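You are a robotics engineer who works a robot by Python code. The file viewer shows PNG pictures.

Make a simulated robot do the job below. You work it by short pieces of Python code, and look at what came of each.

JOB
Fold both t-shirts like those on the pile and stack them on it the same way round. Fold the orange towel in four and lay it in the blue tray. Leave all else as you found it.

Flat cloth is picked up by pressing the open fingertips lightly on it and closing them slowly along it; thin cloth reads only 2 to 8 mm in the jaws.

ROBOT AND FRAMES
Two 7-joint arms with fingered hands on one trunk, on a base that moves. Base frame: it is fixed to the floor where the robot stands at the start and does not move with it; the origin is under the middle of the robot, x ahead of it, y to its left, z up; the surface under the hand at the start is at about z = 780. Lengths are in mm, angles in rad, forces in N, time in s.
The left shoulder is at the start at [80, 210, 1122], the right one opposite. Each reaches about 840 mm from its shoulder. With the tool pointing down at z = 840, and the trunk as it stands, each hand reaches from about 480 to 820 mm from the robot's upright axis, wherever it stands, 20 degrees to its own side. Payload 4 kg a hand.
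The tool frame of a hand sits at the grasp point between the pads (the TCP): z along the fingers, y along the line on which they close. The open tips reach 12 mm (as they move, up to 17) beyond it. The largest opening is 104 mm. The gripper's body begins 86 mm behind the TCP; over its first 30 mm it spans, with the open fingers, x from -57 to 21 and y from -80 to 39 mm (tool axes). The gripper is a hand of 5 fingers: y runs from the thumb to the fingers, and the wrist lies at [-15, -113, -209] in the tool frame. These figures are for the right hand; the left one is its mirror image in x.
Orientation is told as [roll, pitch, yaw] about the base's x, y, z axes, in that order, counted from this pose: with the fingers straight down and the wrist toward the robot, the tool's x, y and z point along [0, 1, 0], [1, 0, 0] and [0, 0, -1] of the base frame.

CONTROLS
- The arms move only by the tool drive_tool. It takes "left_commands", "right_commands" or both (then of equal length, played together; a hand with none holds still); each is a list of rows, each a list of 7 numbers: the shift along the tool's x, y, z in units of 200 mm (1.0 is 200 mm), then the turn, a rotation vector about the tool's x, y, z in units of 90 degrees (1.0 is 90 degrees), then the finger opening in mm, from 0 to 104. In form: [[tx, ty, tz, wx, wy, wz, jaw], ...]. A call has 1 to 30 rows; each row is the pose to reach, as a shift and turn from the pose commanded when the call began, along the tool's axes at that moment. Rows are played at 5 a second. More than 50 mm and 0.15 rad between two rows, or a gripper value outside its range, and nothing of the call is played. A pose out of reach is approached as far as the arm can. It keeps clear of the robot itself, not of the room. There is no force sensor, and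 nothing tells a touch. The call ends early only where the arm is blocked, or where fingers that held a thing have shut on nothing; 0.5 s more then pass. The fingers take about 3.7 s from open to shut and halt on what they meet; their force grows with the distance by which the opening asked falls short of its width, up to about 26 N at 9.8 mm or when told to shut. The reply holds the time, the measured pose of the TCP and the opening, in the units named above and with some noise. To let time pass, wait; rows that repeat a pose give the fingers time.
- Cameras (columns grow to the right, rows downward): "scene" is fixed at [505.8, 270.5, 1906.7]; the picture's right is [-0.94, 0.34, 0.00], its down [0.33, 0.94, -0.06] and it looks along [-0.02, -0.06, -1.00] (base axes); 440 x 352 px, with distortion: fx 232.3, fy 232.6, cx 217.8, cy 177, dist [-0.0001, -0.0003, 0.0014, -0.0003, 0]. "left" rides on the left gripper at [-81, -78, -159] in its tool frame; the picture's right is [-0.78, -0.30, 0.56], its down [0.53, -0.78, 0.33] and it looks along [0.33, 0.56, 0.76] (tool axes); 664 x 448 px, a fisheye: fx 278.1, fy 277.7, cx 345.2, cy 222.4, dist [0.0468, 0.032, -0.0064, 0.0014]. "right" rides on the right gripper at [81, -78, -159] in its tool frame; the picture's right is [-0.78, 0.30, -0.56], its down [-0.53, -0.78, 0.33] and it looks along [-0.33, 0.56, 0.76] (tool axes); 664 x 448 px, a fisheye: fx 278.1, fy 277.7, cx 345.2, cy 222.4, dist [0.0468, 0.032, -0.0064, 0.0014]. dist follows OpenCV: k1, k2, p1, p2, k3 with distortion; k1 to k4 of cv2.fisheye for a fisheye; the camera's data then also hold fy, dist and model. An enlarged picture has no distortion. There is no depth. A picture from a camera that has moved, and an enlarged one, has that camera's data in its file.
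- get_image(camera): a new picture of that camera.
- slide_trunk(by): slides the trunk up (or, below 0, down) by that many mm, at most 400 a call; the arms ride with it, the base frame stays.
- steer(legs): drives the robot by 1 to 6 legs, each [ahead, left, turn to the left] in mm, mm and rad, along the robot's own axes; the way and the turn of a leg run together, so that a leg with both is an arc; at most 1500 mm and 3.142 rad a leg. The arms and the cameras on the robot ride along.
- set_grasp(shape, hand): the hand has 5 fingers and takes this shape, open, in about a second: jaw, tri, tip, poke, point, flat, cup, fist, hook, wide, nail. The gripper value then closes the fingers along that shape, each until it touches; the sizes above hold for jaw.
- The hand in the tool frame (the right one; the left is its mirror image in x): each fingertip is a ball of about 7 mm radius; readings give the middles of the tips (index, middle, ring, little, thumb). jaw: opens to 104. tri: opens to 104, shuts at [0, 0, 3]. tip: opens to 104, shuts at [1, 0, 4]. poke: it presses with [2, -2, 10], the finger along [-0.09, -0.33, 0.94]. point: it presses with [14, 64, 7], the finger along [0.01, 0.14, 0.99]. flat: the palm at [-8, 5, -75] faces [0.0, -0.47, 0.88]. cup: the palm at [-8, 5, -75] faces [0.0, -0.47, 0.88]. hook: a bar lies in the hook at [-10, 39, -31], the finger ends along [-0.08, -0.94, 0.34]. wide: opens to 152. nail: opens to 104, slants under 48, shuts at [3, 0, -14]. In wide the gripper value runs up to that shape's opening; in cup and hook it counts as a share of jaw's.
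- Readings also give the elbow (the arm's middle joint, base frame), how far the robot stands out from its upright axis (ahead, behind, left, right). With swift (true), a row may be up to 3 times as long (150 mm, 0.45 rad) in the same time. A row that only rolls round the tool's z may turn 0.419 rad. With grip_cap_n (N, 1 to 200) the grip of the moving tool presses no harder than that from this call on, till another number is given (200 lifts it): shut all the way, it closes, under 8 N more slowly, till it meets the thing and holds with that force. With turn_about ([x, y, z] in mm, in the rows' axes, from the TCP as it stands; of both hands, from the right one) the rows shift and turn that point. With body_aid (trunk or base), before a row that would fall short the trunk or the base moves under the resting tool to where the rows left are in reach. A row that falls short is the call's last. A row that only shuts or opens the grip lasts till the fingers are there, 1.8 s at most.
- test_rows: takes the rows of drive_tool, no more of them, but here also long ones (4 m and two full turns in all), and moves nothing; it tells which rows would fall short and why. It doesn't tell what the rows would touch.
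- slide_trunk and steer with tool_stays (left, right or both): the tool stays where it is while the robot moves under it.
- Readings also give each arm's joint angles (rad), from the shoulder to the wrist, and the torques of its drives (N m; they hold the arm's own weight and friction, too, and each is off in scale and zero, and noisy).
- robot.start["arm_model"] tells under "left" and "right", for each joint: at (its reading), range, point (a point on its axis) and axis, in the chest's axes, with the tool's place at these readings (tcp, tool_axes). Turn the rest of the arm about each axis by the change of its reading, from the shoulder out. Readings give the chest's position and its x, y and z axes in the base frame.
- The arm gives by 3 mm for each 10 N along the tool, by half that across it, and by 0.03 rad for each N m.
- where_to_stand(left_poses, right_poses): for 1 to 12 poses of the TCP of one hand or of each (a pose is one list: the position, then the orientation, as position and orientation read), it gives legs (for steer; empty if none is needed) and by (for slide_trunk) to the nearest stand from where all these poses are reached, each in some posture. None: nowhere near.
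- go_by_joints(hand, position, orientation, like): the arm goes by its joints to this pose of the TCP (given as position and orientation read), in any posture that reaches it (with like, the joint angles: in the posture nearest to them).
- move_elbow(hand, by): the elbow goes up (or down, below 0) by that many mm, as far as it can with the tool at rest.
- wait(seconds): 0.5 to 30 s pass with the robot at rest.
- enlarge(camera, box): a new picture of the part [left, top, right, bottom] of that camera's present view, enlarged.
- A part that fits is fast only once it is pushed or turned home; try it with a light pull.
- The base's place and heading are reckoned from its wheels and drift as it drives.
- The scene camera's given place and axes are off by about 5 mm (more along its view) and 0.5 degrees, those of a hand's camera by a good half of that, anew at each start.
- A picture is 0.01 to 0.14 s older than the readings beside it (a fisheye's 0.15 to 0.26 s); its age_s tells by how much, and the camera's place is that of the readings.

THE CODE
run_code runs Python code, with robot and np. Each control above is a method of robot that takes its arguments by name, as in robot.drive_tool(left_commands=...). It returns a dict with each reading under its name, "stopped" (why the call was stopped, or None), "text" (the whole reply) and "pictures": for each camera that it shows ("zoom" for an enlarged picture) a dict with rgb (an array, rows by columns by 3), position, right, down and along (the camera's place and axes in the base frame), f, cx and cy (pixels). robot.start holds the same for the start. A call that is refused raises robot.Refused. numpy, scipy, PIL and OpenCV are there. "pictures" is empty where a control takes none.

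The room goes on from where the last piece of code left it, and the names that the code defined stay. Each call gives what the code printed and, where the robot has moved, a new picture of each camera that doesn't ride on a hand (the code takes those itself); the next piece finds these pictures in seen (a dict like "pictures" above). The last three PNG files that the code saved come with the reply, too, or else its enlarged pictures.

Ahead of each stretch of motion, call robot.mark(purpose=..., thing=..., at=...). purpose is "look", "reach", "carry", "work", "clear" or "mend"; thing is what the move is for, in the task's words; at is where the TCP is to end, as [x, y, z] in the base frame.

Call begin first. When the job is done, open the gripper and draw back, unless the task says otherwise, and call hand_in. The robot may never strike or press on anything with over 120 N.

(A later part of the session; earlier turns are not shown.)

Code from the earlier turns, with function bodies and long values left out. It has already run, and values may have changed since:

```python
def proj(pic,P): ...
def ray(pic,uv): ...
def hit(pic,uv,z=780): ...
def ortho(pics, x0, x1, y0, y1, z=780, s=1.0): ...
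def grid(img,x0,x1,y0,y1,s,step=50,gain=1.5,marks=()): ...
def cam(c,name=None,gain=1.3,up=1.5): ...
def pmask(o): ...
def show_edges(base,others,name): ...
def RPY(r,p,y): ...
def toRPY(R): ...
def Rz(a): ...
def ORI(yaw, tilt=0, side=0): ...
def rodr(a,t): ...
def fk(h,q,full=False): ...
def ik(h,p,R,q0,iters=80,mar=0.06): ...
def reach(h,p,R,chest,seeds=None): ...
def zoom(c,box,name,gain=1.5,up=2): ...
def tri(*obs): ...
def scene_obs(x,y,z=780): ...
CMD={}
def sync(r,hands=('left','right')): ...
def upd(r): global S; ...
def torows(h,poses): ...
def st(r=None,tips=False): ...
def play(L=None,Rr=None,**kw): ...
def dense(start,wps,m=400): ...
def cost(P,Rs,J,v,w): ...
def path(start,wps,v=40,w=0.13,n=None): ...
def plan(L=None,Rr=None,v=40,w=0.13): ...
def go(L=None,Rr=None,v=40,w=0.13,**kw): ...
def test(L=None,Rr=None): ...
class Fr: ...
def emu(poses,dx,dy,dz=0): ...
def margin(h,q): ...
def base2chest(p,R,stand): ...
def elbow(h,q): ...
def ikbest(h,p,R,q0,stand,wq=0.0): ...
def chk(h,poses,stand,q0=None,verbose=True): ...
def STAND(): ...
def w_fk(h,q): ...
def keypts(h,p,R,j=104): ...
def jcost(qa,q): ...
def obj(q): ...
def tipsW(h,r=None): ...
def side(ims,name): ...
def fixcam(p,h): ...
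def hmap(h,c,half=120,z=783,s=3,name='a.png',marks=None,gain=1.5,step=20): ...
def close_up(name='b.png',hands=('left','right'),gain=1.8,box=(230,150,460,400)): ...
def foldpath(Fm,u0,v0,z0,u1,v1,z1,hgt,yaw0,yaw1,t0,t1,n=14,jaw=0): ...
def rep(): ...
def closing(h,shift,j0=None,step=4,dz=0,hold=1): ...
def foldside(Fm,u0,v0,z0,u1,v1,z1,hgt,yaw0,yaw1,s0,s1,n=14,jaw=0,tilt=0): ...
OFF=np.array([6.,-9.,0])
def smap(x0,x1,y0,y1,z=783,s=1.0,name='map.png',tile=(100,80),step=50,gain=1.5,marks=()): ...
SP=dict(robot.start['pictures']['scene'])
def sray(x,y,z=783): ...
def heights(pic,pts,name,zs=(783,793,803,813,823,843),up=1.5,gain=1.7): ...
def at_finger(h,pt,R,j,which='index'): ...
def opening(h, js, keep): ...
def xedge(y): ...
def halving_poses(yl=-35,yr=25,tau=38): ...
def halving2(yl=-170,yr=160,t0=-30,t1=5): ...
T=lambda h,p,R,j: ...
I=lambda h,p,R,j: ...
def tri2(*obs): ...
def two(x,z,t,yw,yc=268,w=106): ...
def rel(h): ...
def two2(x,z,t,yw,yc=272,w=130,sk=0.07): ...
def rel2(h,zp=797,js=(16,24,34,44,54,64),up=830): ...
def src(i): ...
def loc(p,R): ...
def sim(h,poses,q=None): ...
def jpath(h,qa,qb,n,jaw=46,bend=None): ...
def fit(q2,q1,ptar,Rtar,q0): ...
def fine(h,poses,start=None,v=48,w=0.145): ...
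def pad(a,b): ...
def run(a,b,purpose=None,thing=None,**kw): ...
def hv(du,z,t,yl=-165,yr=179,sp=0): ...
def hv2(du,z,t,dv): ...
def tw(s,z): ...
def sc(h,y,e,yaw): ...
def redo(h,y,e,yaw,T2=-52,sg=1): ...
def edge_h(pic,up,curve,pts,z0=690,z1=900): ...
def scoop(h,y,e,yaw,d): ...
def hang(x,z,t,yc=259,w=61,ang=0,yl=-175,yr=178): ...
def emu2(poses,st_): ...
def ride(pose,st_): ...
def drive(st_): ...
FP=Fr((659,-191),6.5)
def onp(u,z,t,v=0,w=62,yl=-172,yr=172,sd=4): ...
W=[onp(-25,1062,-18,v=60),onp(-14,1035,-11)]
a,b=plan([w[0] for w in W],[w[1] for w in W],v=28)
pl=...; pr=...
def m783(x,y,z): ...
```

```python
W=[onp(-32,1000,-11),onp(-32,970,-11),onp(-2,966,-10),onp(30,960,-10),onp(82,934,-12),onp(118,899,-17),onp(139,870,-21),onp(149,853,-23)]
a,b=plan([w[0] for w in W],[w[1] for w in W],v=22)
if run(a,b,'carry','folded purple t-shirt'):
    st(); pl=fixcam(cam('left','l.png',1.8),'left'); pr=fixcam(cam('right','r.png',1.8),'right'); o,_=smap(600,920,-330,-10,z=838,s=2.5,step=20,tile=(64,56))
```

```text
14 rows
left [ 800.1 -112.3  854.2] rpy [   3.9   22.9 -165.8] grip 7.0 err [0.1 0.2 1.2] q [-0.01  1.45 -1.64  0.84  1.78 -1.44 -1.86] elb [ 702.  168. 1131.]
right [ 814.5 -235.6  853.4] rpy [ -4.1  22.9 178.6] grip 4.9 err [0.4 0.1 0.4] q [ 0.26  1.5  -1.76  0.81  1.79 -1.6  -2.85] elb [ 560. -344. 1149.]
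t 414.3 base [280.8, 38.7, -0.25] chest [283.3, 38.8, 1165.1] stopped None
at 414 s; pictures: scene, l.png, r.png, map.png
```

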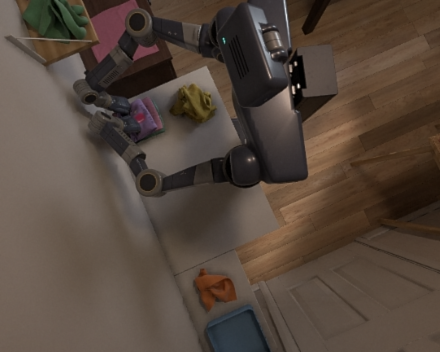

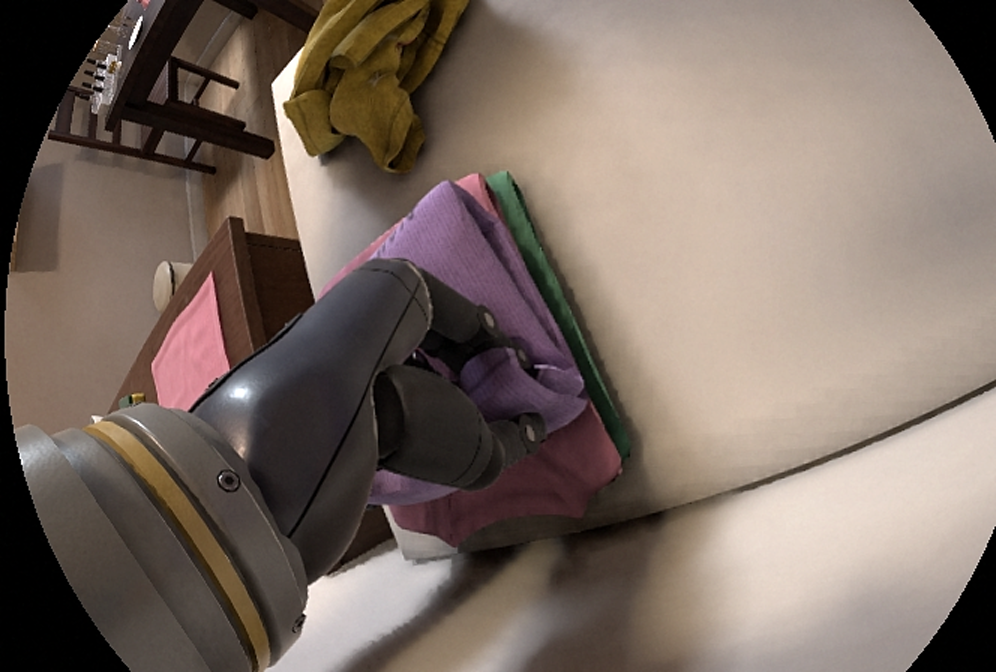

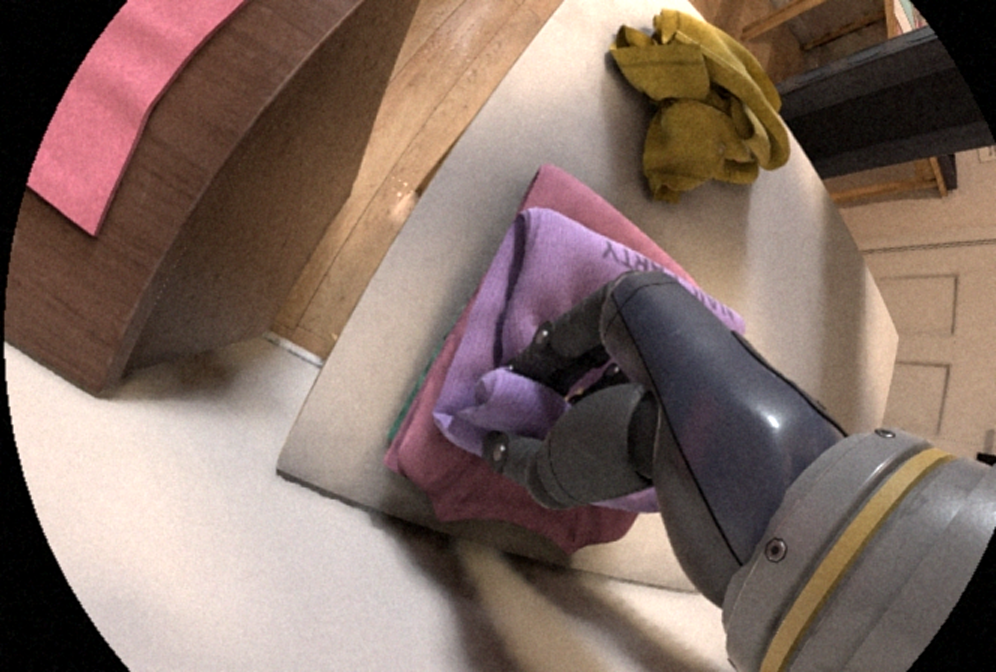

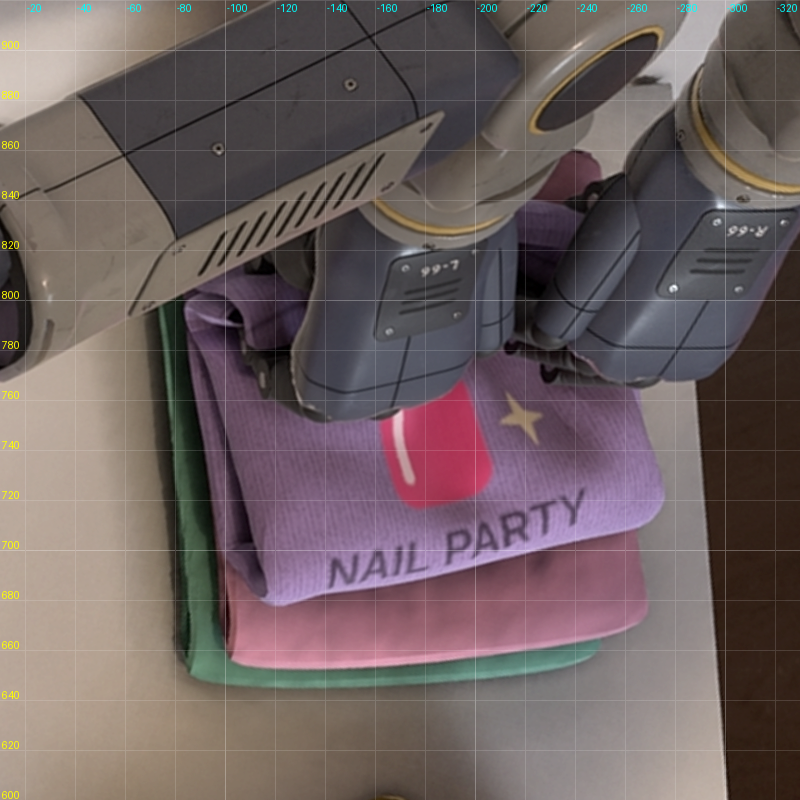

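```python
def onp2(u,z,t,sk=5,v=0):
    l,r=onp(u,z,t,v=v); Uu=np.r_[FP.u,0]; return (l[0]+Uu*sk,l[1],0),(r[0]-Uu*sk,r[1],0)
W=[onp2(122,895,-18,1),onp2(72,945,-13,2),onp2(12,980,-11,4),onp2(-30,992,-11),onp2(-41,984,-11),onp2(-41,968,-11),onp2(-10,961,-10),onp2(25,949,-10),onp2(62,921,-11),onp2(88,887,-13),onp2(104,857,-15)]
a,b=plan([w[0] for w in W],[w[1] for w in W],v=22)
if run(a,b,'mend','folded purple t-shirt'):
    st(); pl=fixcam(cam('left','l.png',1.8),'left'); pr=fixcam(cam('right','r.png',1.8),'right'); o,_=smap(600,920,-330,-10,z=838,s=2.5,step=20,tile=(64,56))
```

```text
21 rows
left [ 760.5 -116.7  857.5] rpy [   3.8   15.  -165.6] grip 6.0 err [0.2 0.4 0.5] q [ 0.02  1.42 -1.59  0.9   1.85 -1.48 -1.83] elb [ 702.  176. 1122.]
right [ 764.6 -240.9  856.8] rpy [ -4.2  15.  178.6] grip 4.9 err [ 0.2  0.5 -0.2] q [ 0.32  1.53 -1.82  0.93  1.88 -1.68 -2.81] elb [ 549. -360. 1160.]
t 419.0 base [280.8, 38.7, -0.25] chest [283.6, 38.6, 1166.4] stopped None
at 421 s; pictures: scene, l.png, r.png, map.png
```

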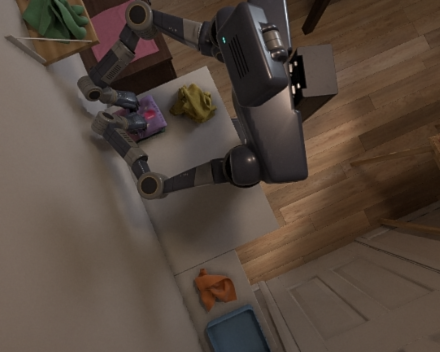

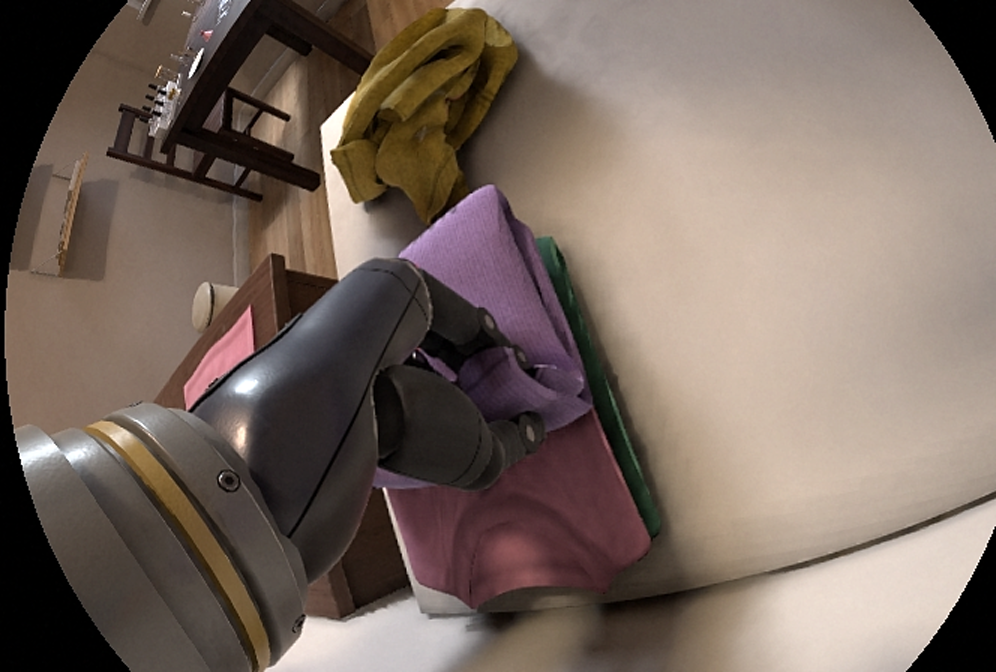

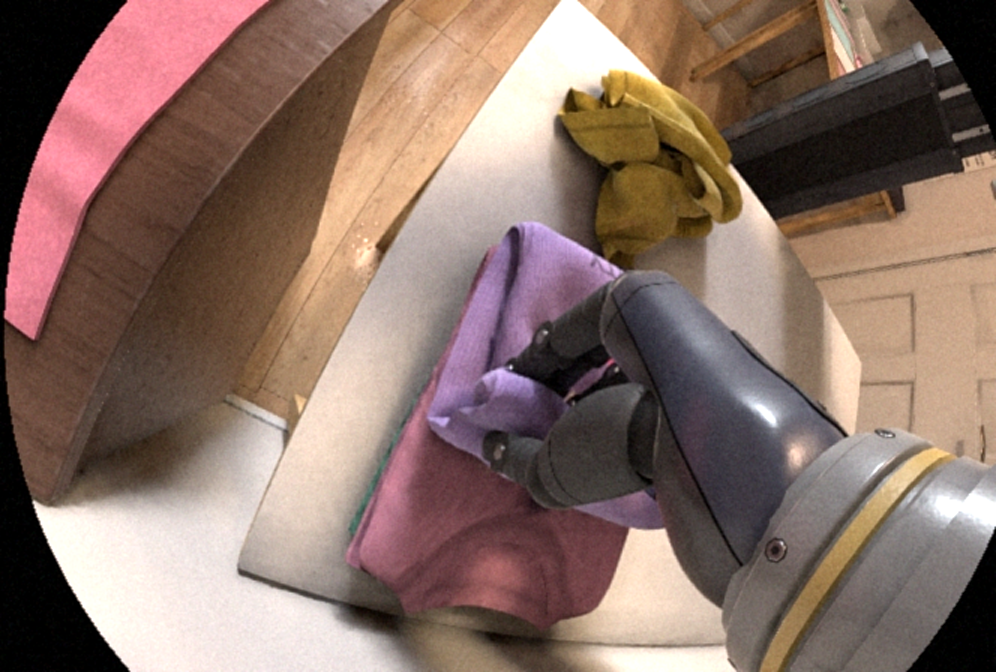

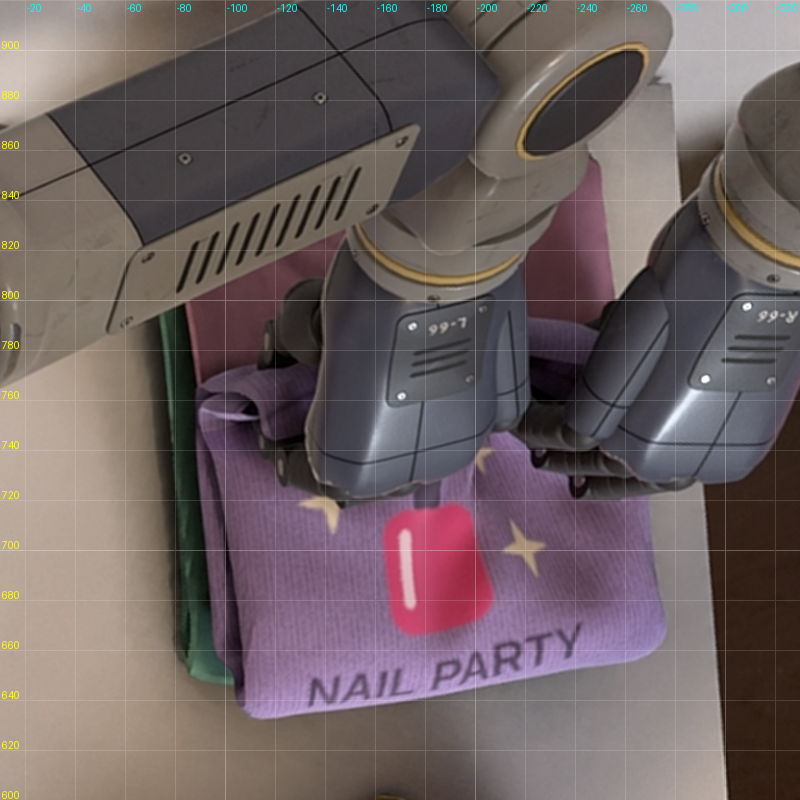

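```python
fl=tipsW('left')[0]; fr=tipsW('right')[0]; print(fl,fr,FP.uv(fl),FP.uv(fr)); Uu=np.r_[FP.u,0]
def br(seq):
    return ([I('left',np.r_[(fl+Uu*du)[:2],z],ORI(-165.5,t,4),j) for du,z,t,j in seq],[I('right',np.r_[(fr+Uu*(du*1.08))[:2],z],ORI(177,t,-4),j) for du,z,t,j in seq])
s1=[(0,851,-17,16),(2,850,-20,26),(8,849,-23,34),(17,848,-26,38),(28,847,-29,38),(39,846,-31,36),(50,845,-33,34)]
s2=[(62,844,-35,30),(74,843,-37,26),(82,843,-38,24)]
a,b=br(s1+s2); print(test(a,b).split('\n')[0],keypts('right',*b[-1])[[0,4,8,10]].round())
a,b=br(s1)
if run(a,b,'clear','folded purple t-shirt'):
    rep(); pl=fixcam(cam('left','l.png',1.8),'left'); pr=fixcam(cam('right','r.png',1.8),'right'); o,_=smap(600,920,-330,-10,z=838,s=2.5,step=20,tile=(64,56))
```

```text
[ 751.39671685 -112.69820203  851.14344049] [ 757.96149281 -247.377278    849.68135604] [100.7  67.3] [ 91.9 -67.2]
every row is in reach [[ 846. -237.  843.]
 [ 875. -233.  869.]
 [ 850. -261.  998.]
 [ 819. -230. 1093.]]
STOPPED stopped in row 7 (right hand): the held thing left the tool; the commanded pose is now the measured one
7 rows
at 423 s; pictures: scene
```

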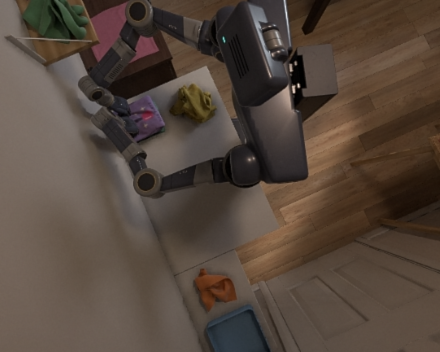

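```python
st(); rep(); print(CMD['left'][2],CMD['right'][2],FP.uv(tipsW('left')[0]),FP.uv(tipsW('right')[0]))
pl=fixcam(cam('left','l.png',1.8),'left'); pr=fixcam(cam('right','r.png',1.8),'right'); o,_=smap(600,920,-330,-10,z=838,s=2.5,step=20,tile=(64,56))
```

```text
left [ 820.9 -108.   862.5] rpy [   4.    32.9 -165.4] grip 33.8 err [0. 0. 0.] q [-0.    1.49 -1.7   0.92  1.67 -1.37 -1.77] elb [ 703.  170. 1148.]
right [ 830.4 -236.9  862. ] rpy [ -3.9  33.  177. ] grip 32.5 err [0. 0. 0.] q [ 0.34  1.54 -1.8   0.99  1.75 -1.4  -2.74] elb [ 545. -365. 1165.]
t 422.6 base [280.8, 38.7, -0.25] chest [283.4, 38.5, 1168.0] stopped stopped in row 7 (right hand): the held thing left the tool; the commanded pose is now the measured one
l z 862.5 err [0. 0. 0.] g 33.8 tipz [845.7 847.4 851.6 861.8 874.2] tq [-0.11, 14.36, 4.17, -0.26, 0.08, 0.06, 0.04]
r z 862.0 err [0. 0. 0.] g 32.5 tipz [844.9 846.3 850.7 860.4 873.4] tq [1.53, 15.14, 4.23, 0.08, 0.05, 0.0, 0.17]
34.0 34.0 [152.3  67.6] [145.9 -68. ]
at 423 s; pictures: l.png, r.png, map.png
```

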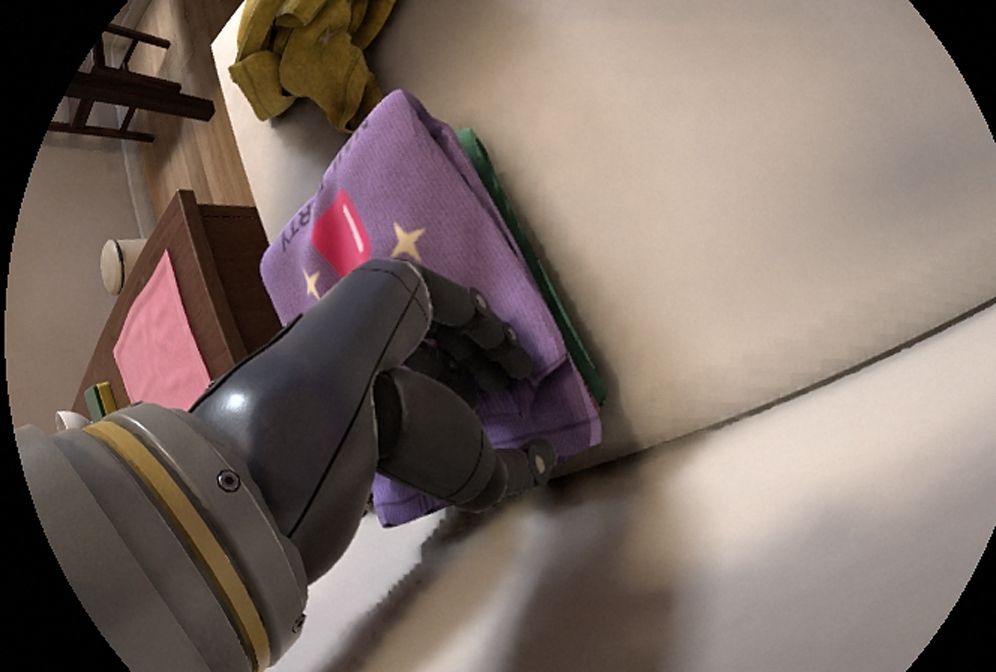

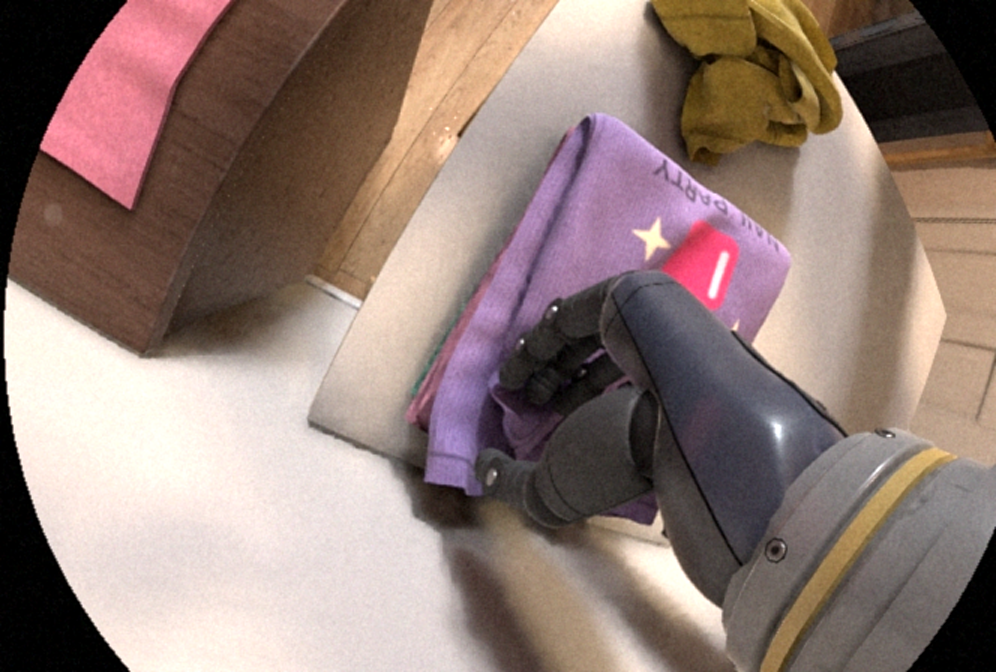

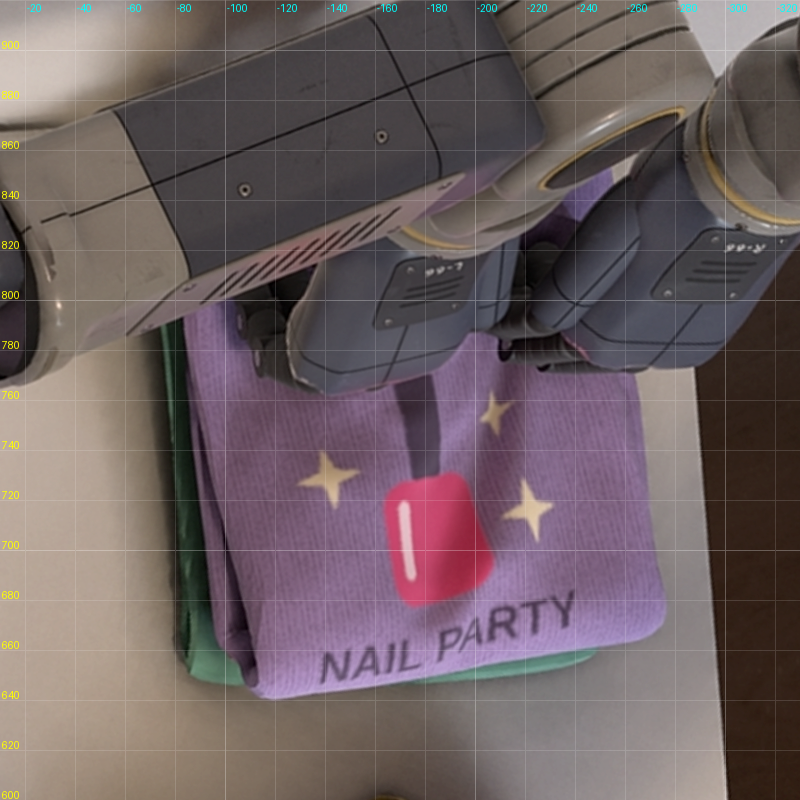

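```python
a,b=br([(53,842,-34,30),(61,840.5,-35,28),(69,840,-36,26),(77,839.5,-38,24)])
if run(a,b,'work','folded purple t-shirt'):
    rep(); pl=fixcam(cam('left','l.png',1.8),'left'); pr=fixcam(cam('right','r.png',1.8),'right'); o,_=smap(600,920,-330,-10,z=838,s=2.5,step=20,tile=(64,56))
```

```text
4 rows
l z 854.8 err [-0.1 -0.2 -0.2] g 24.2 tipz [839.3 840.1 845.  853.7 863.6] tq [-0.39, 15.31, 3.66, -1.11, -0.21, -0.02, 0.05]
r z 855.5 err [-1.1  0.   0.5] g 25.5 tipz [840.7 841.2 845.6 854.6 865. ] tq [1.25, 15.24, 4.17, -0.13, -0.11, 0.41, 0.14]
at 424 s; pictures: scene, l.png, r.png, map.png
```

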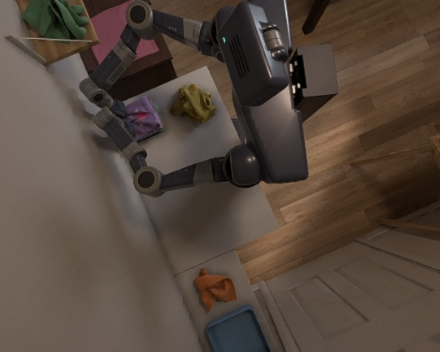

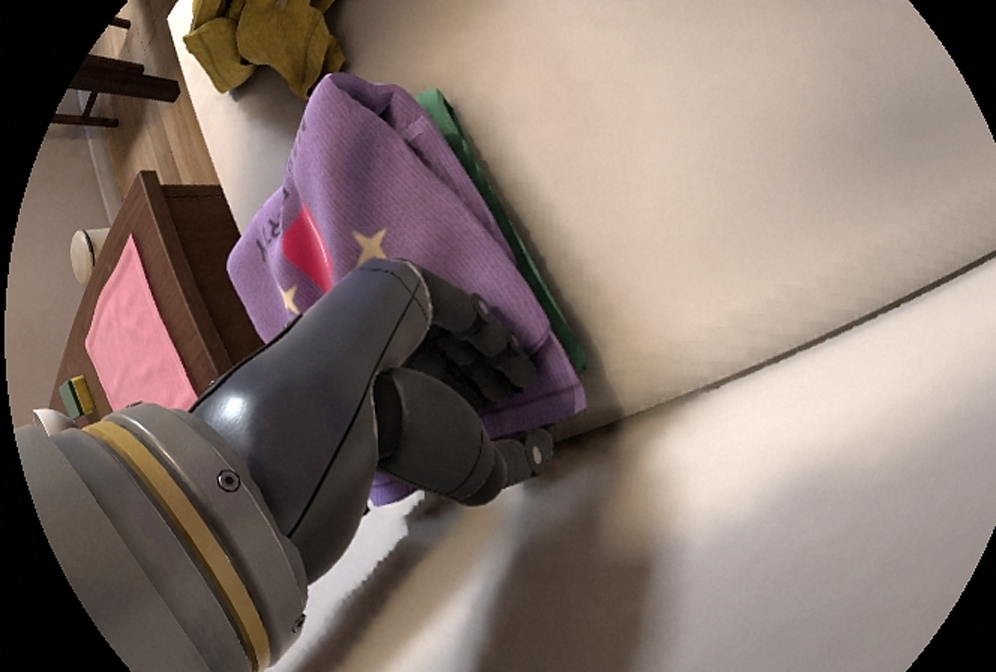

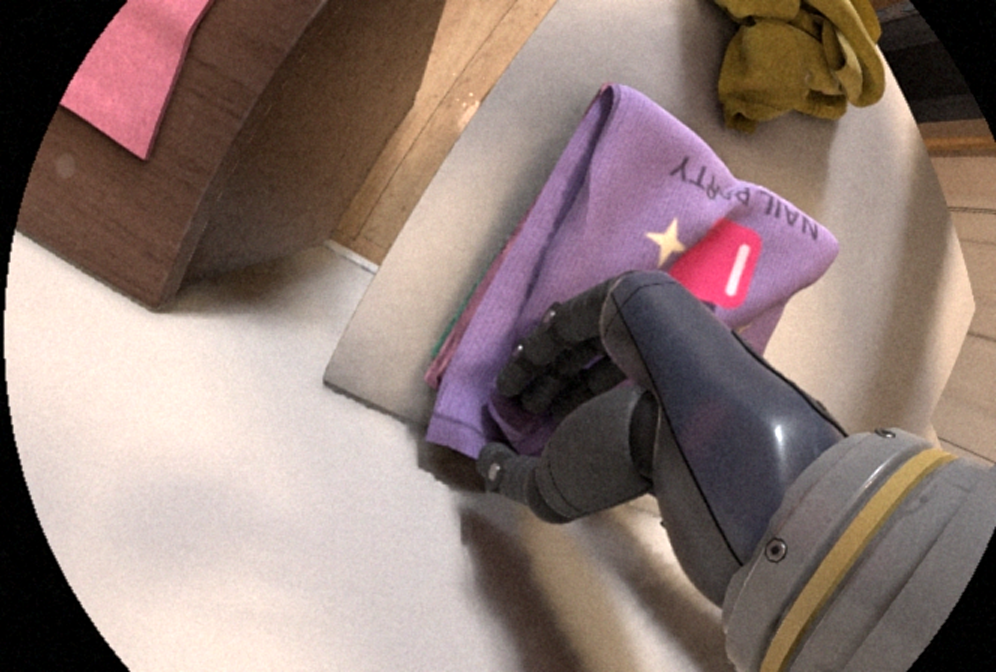

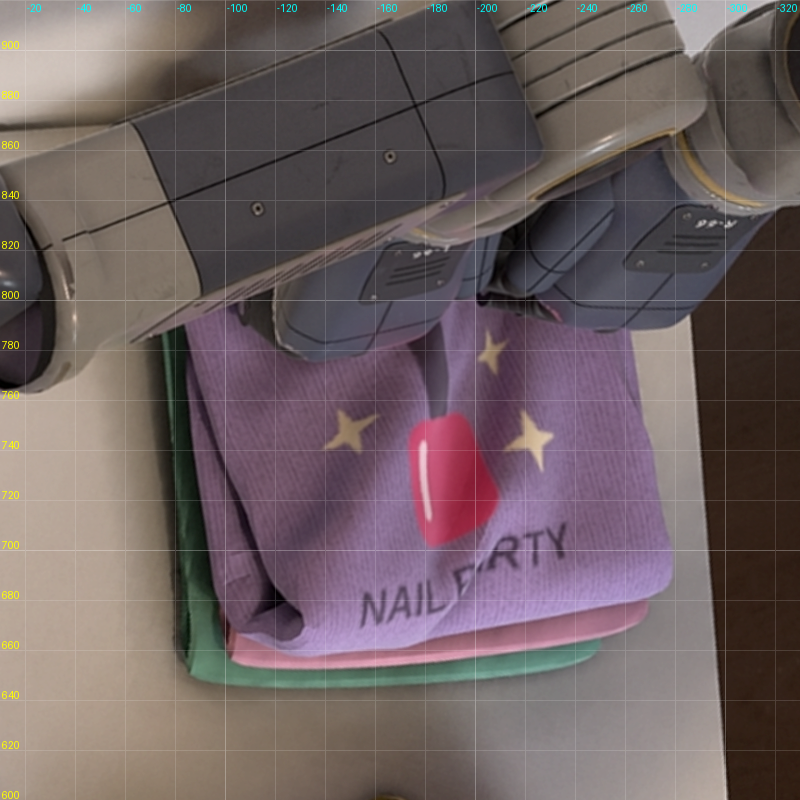

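```python
a,b=br([(77,852,-38,24),(66,880,-38,26)])
a+=path(a[-1],[(np.array([690,-50,935.]),ORI(-135,-18,0),40)],w=0.14); b+=path(b[-1],[(np.array([660,-300,960.]),ORI(150,-22,0),40)],w=0.14,n=len(a)-2)
if run(a,b,'clear','folded purple t-shirt'):
    st(); pl=fixcam(cam('left','l.png',1.8),'left'); pr=fixcam(cam('right','r.png',1.8),'right'); o,_=smap(600,920,-330,-10,z=838,s=2.5,step=20,tile=(64,56))
```

```text
8 rows
left [688.9 -49.9 934.5] rpy [   0.2   18.3 -134.8] grip 40.0 err [-1.1  0.1 -0.5] q [ 0.34  1.58 -1.58  1.53  1.84 -1.37 -0.95] elb [ 705.  271. 1172.]
right [ 659.8 -300.   959.9] rpy [-1.000e-01  2.190e+01  1.498e+02] grip 40.0 err [-0.2  0.  -0.1] q [ 0.83  1.77 -1.67  1.56  1.99 -1.62 -2.16] elb [ 429. -450. 1229.]
t 426.7 base [280.8, 38.7, -0.25] chest [282.8, 38.4, 1168.6] stopped None
at 427 s; pictures: scene, l.png, r.png, map.png
```

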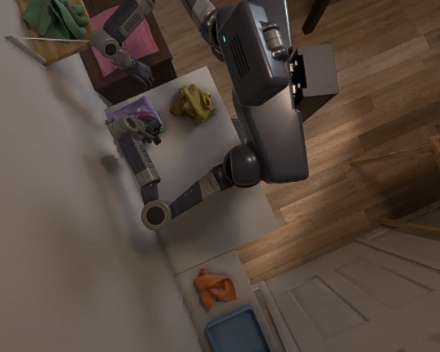

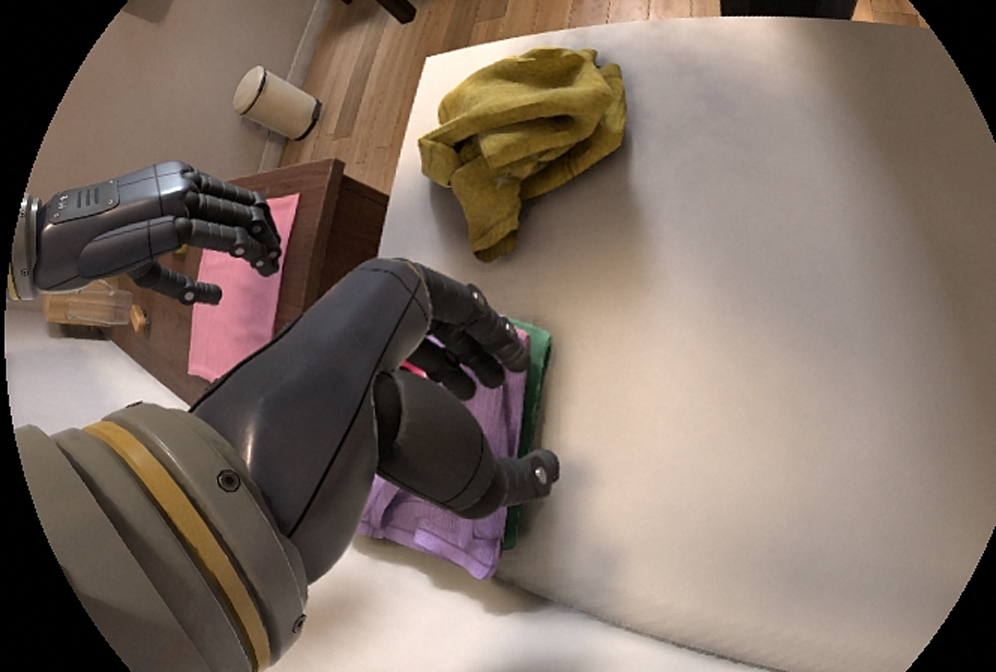

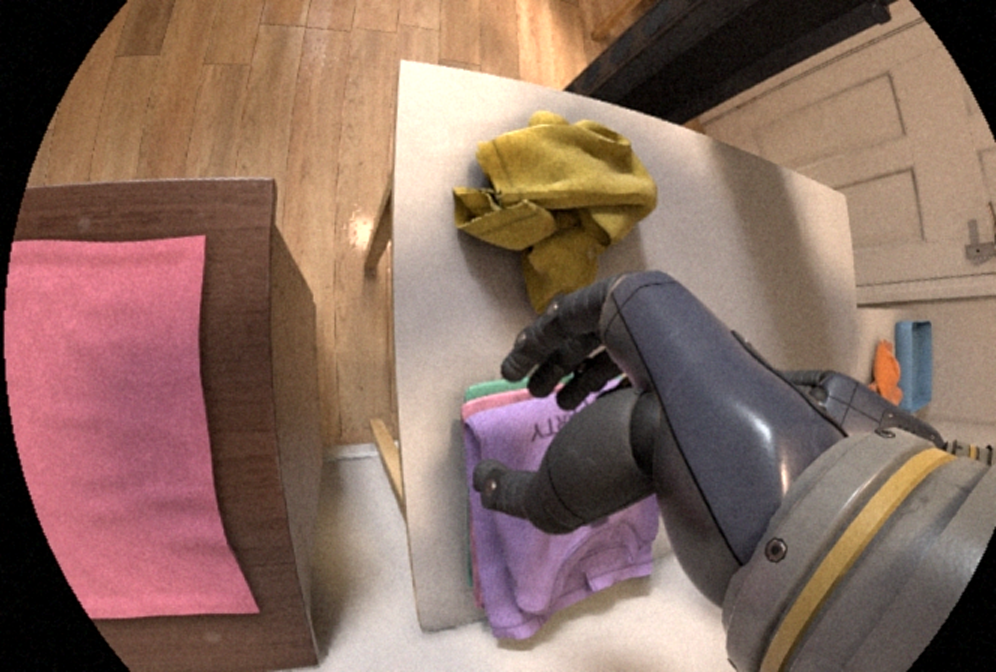

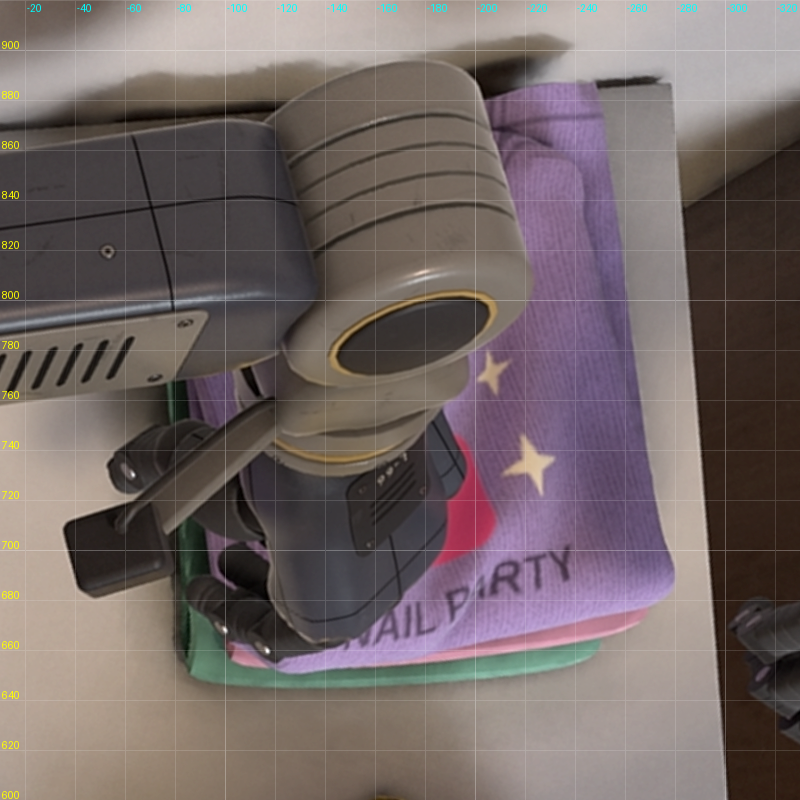

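```python
zr=fixcam(zoom('right',[290,60,450,220],'b.png',1.7,1.4),'right'); zl=fixcam(zoom('left',[270,20,430,180],'a.png',2.2,1.4),'left')
o,_=smap(350,640,-330,-40,z=805,s=3.2,step=20,tile=(56,50),gain=1.6)
```

```text
at 427 s; pictures: b.png, a.png, map.png
```

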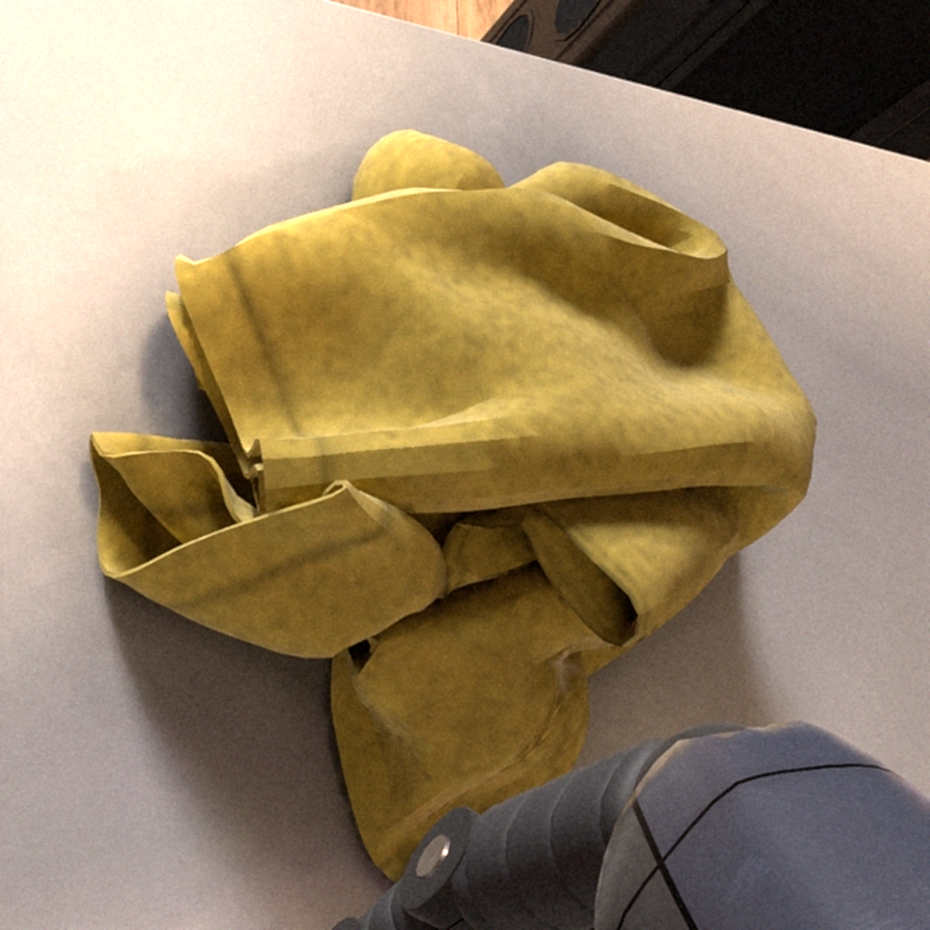

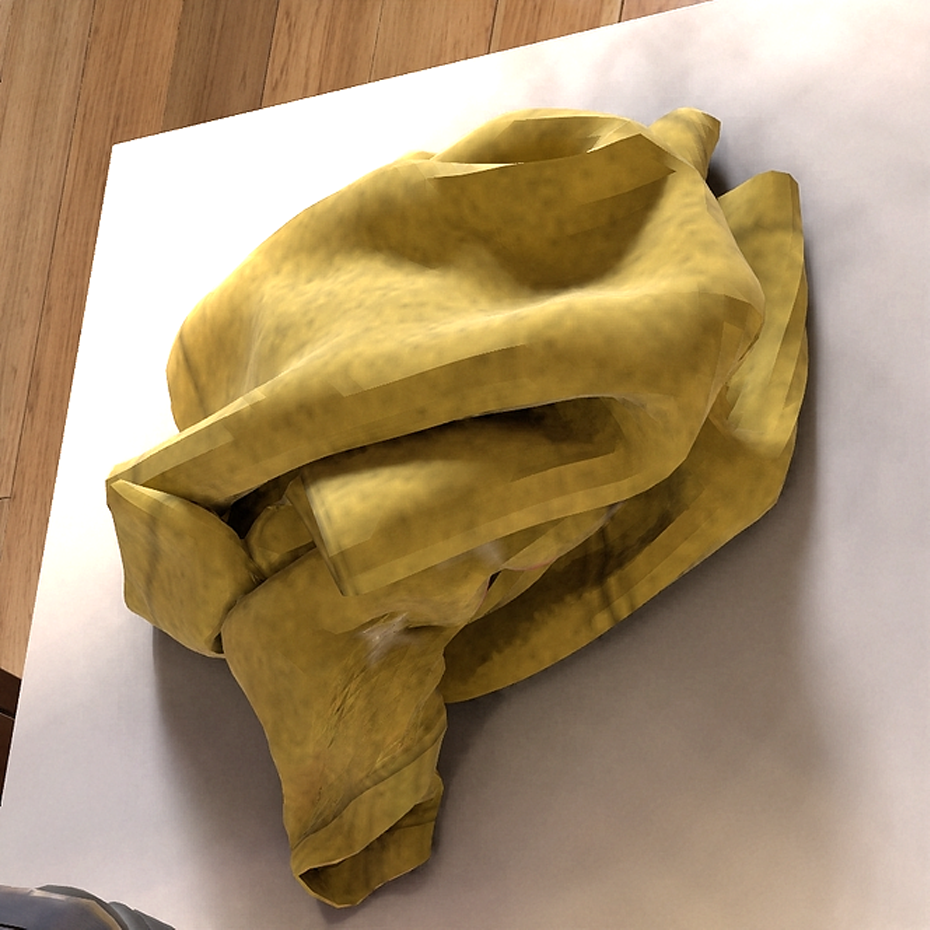

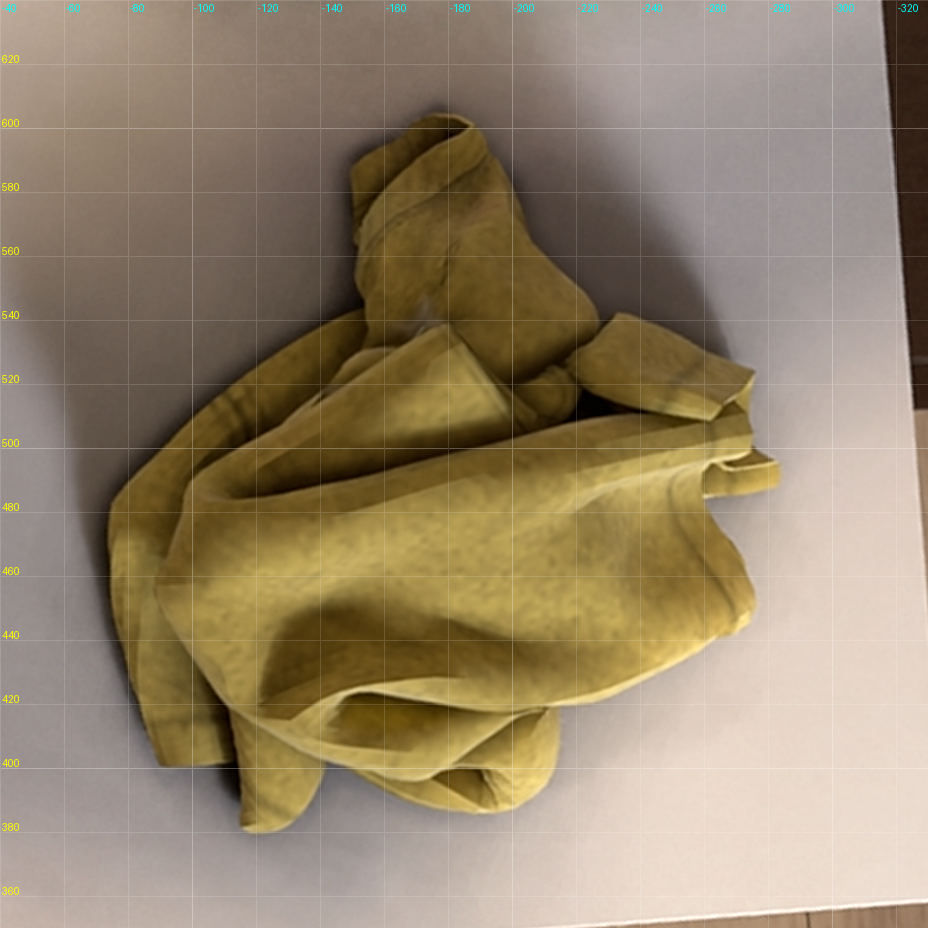

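```python
Pp=np.array([573,-179,791.])
a=path(CMD['left'],[(np.array([610,-120,915.]),ORI(-150,-10),38),(Pp+[0,0,85],ORI(-162,-2),38)],w=0.14)
b=path(CMD['right'],[(np.array([560,-390,1000.]),ORI(95,-5),50)],w=0.14)
if run(a,b,'reach','yellow t-shirt collar'):
    st(); pl=fixcam(cam('left','l.png',1.8),'left'); pr=fixcam(cam('right','r.png',1.6),'right'); o,_=smap(500,920,-330,-10,z=838,s=2,step=20,tile=(64,56))
```

```text
8 rows
left [ 571.8 -179.   875. ] rpy [   0.     1.9 -162. ] grip 39.0 err [-1.2  0.  -1. ] q [-0.11  1.35 -1.54  1.2   1.95 -1.35 -1.36] elb [ 690.  142. 1101.]
right [ 559.8 -390.1 1000.3] rpy [-0.3  4.8 95. ] grip 49.4 err [-0.2 -0.1  0.3] q [ 1.35  1.74 -1.56  1.52  2.3  -1.67 -1.7 ] elb [ 279. -478. 1219.]
t 428.9 base [280.8, 38.7, -0.25] chest [282.3, 37.9, 1167.8] stopped None
at 429 s; pictures: scene, l.png, r.png, map.png
```

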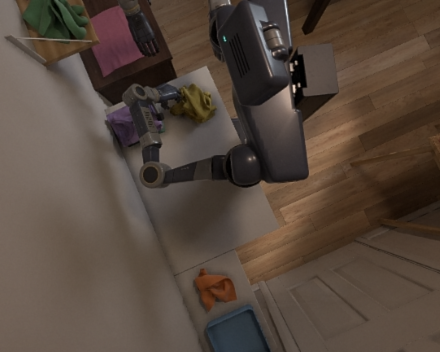

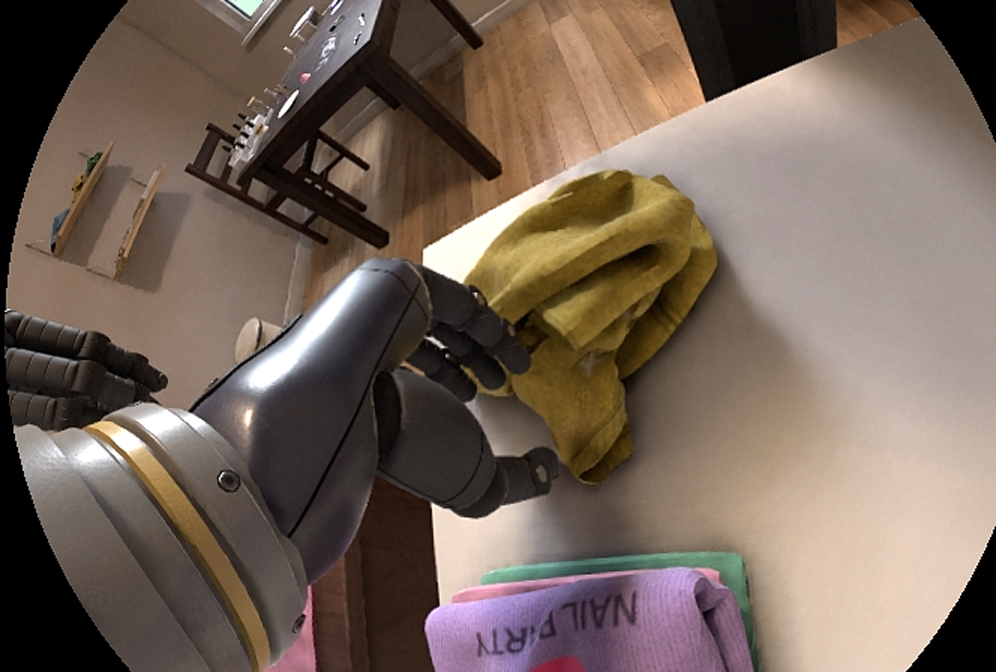

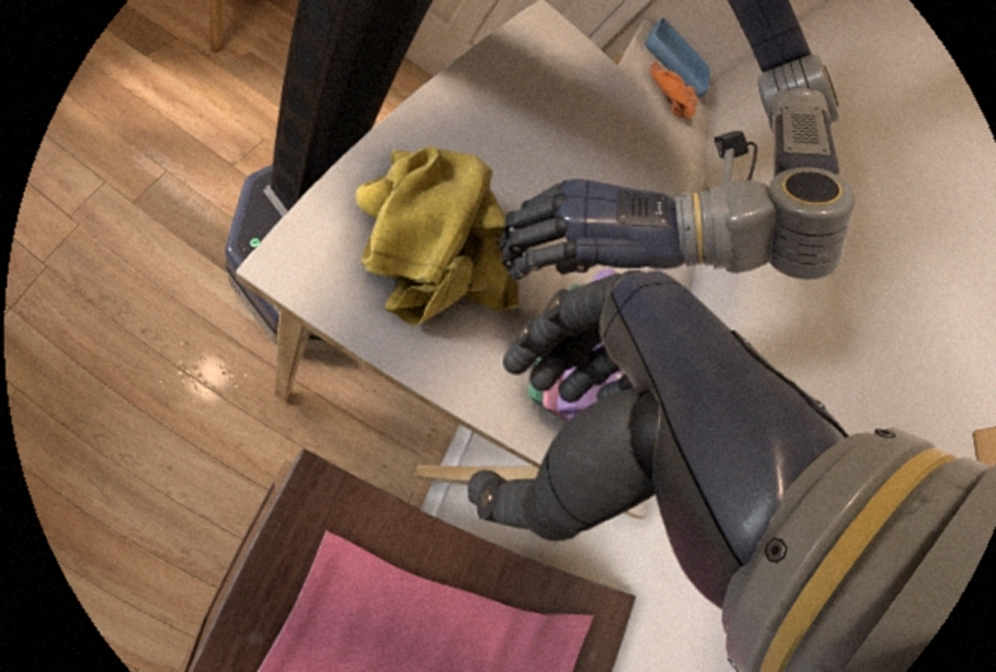

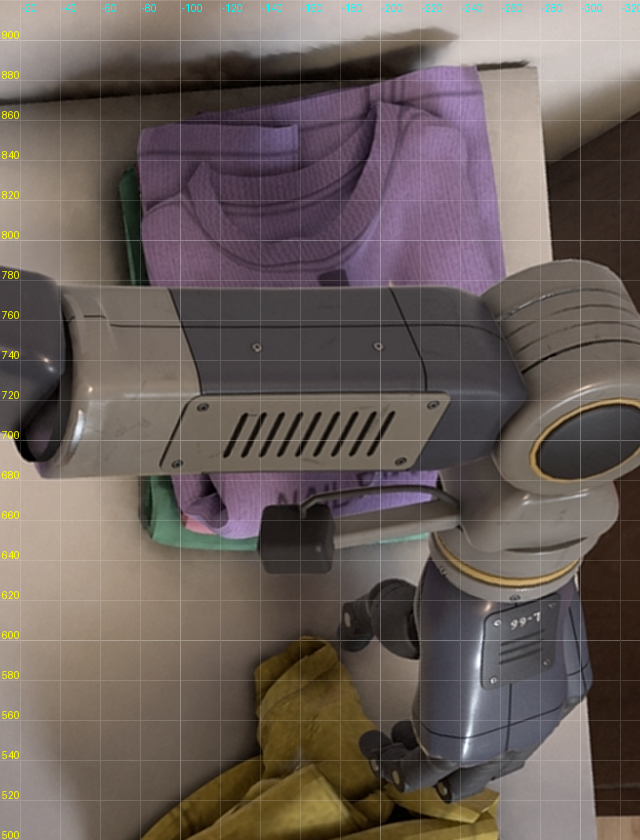

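```python
zl=fixcam(zoom('left',[380,350,520,448],'a.png',2.0,1.3),'left')
o,_=smap(630,700,-170,-70,z=838,s=8,step=10,tile=(30,24))
```

```text
at 429 s; pictures: a.png, map.png
```

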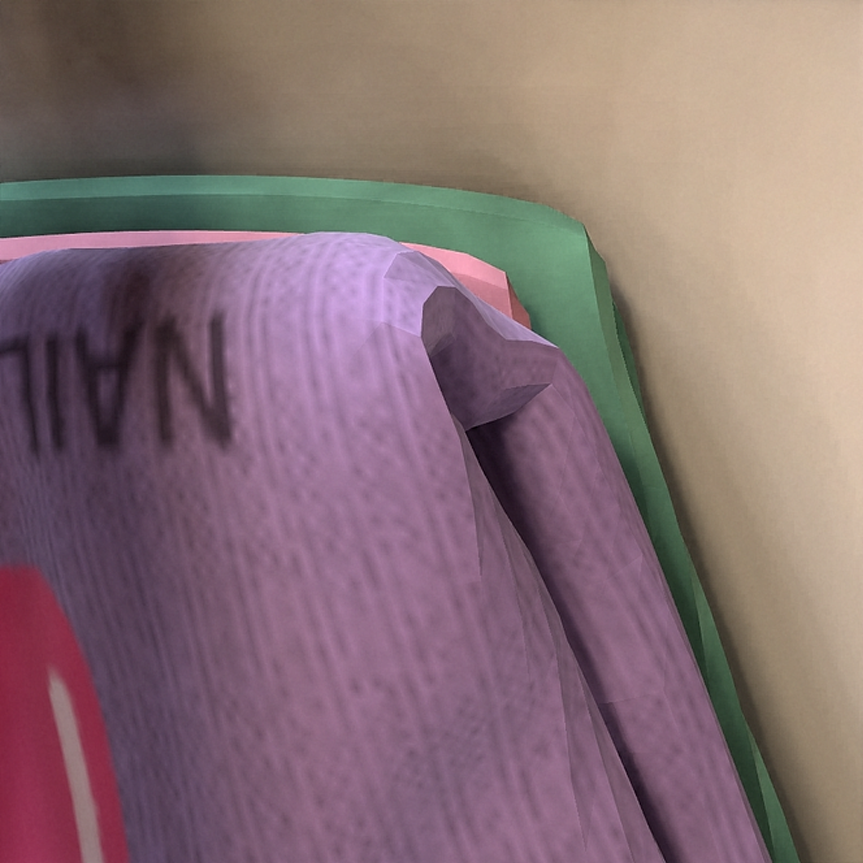

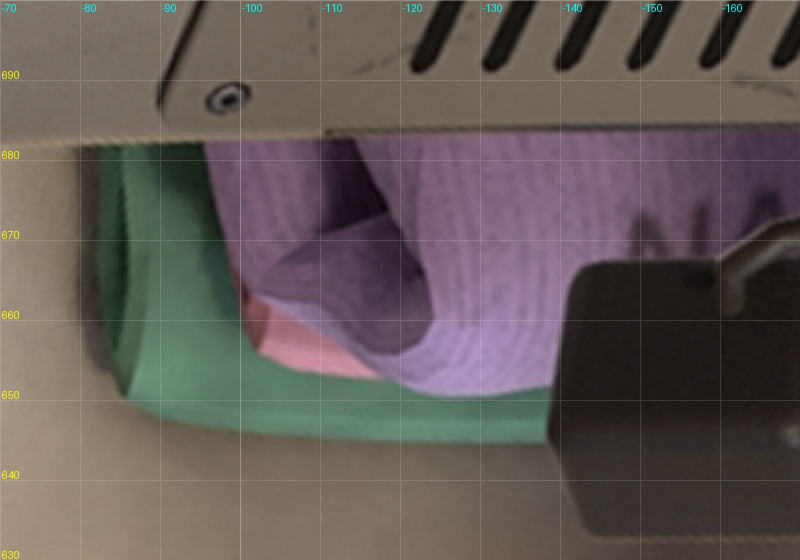

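```python
print(tri2(m783(660,-124,838),(zl,(421,322),1.3)), tri2(m783(673,-118,838),(zl,(468,428),1.3)),tri2(m783(656,-102.5,838),(zl,(505,272),1.3)),tri2(m783(673,-150,838),(zl,(225,443),1.3)))
```

```text
(array([ 655.6, -114.4,  862.8]), [1.1, 1.1]) (array([ 671.6, -116.1,  841. ]), [1.2, 1.2]) (array([ 659. , -110.6,  813.8]), [0.3, 0.3]) (array([ 669.4, -140.6,  861.5]), [0.3, 0.3])
at 429 s; pictures: none, as the robot has not moved
```

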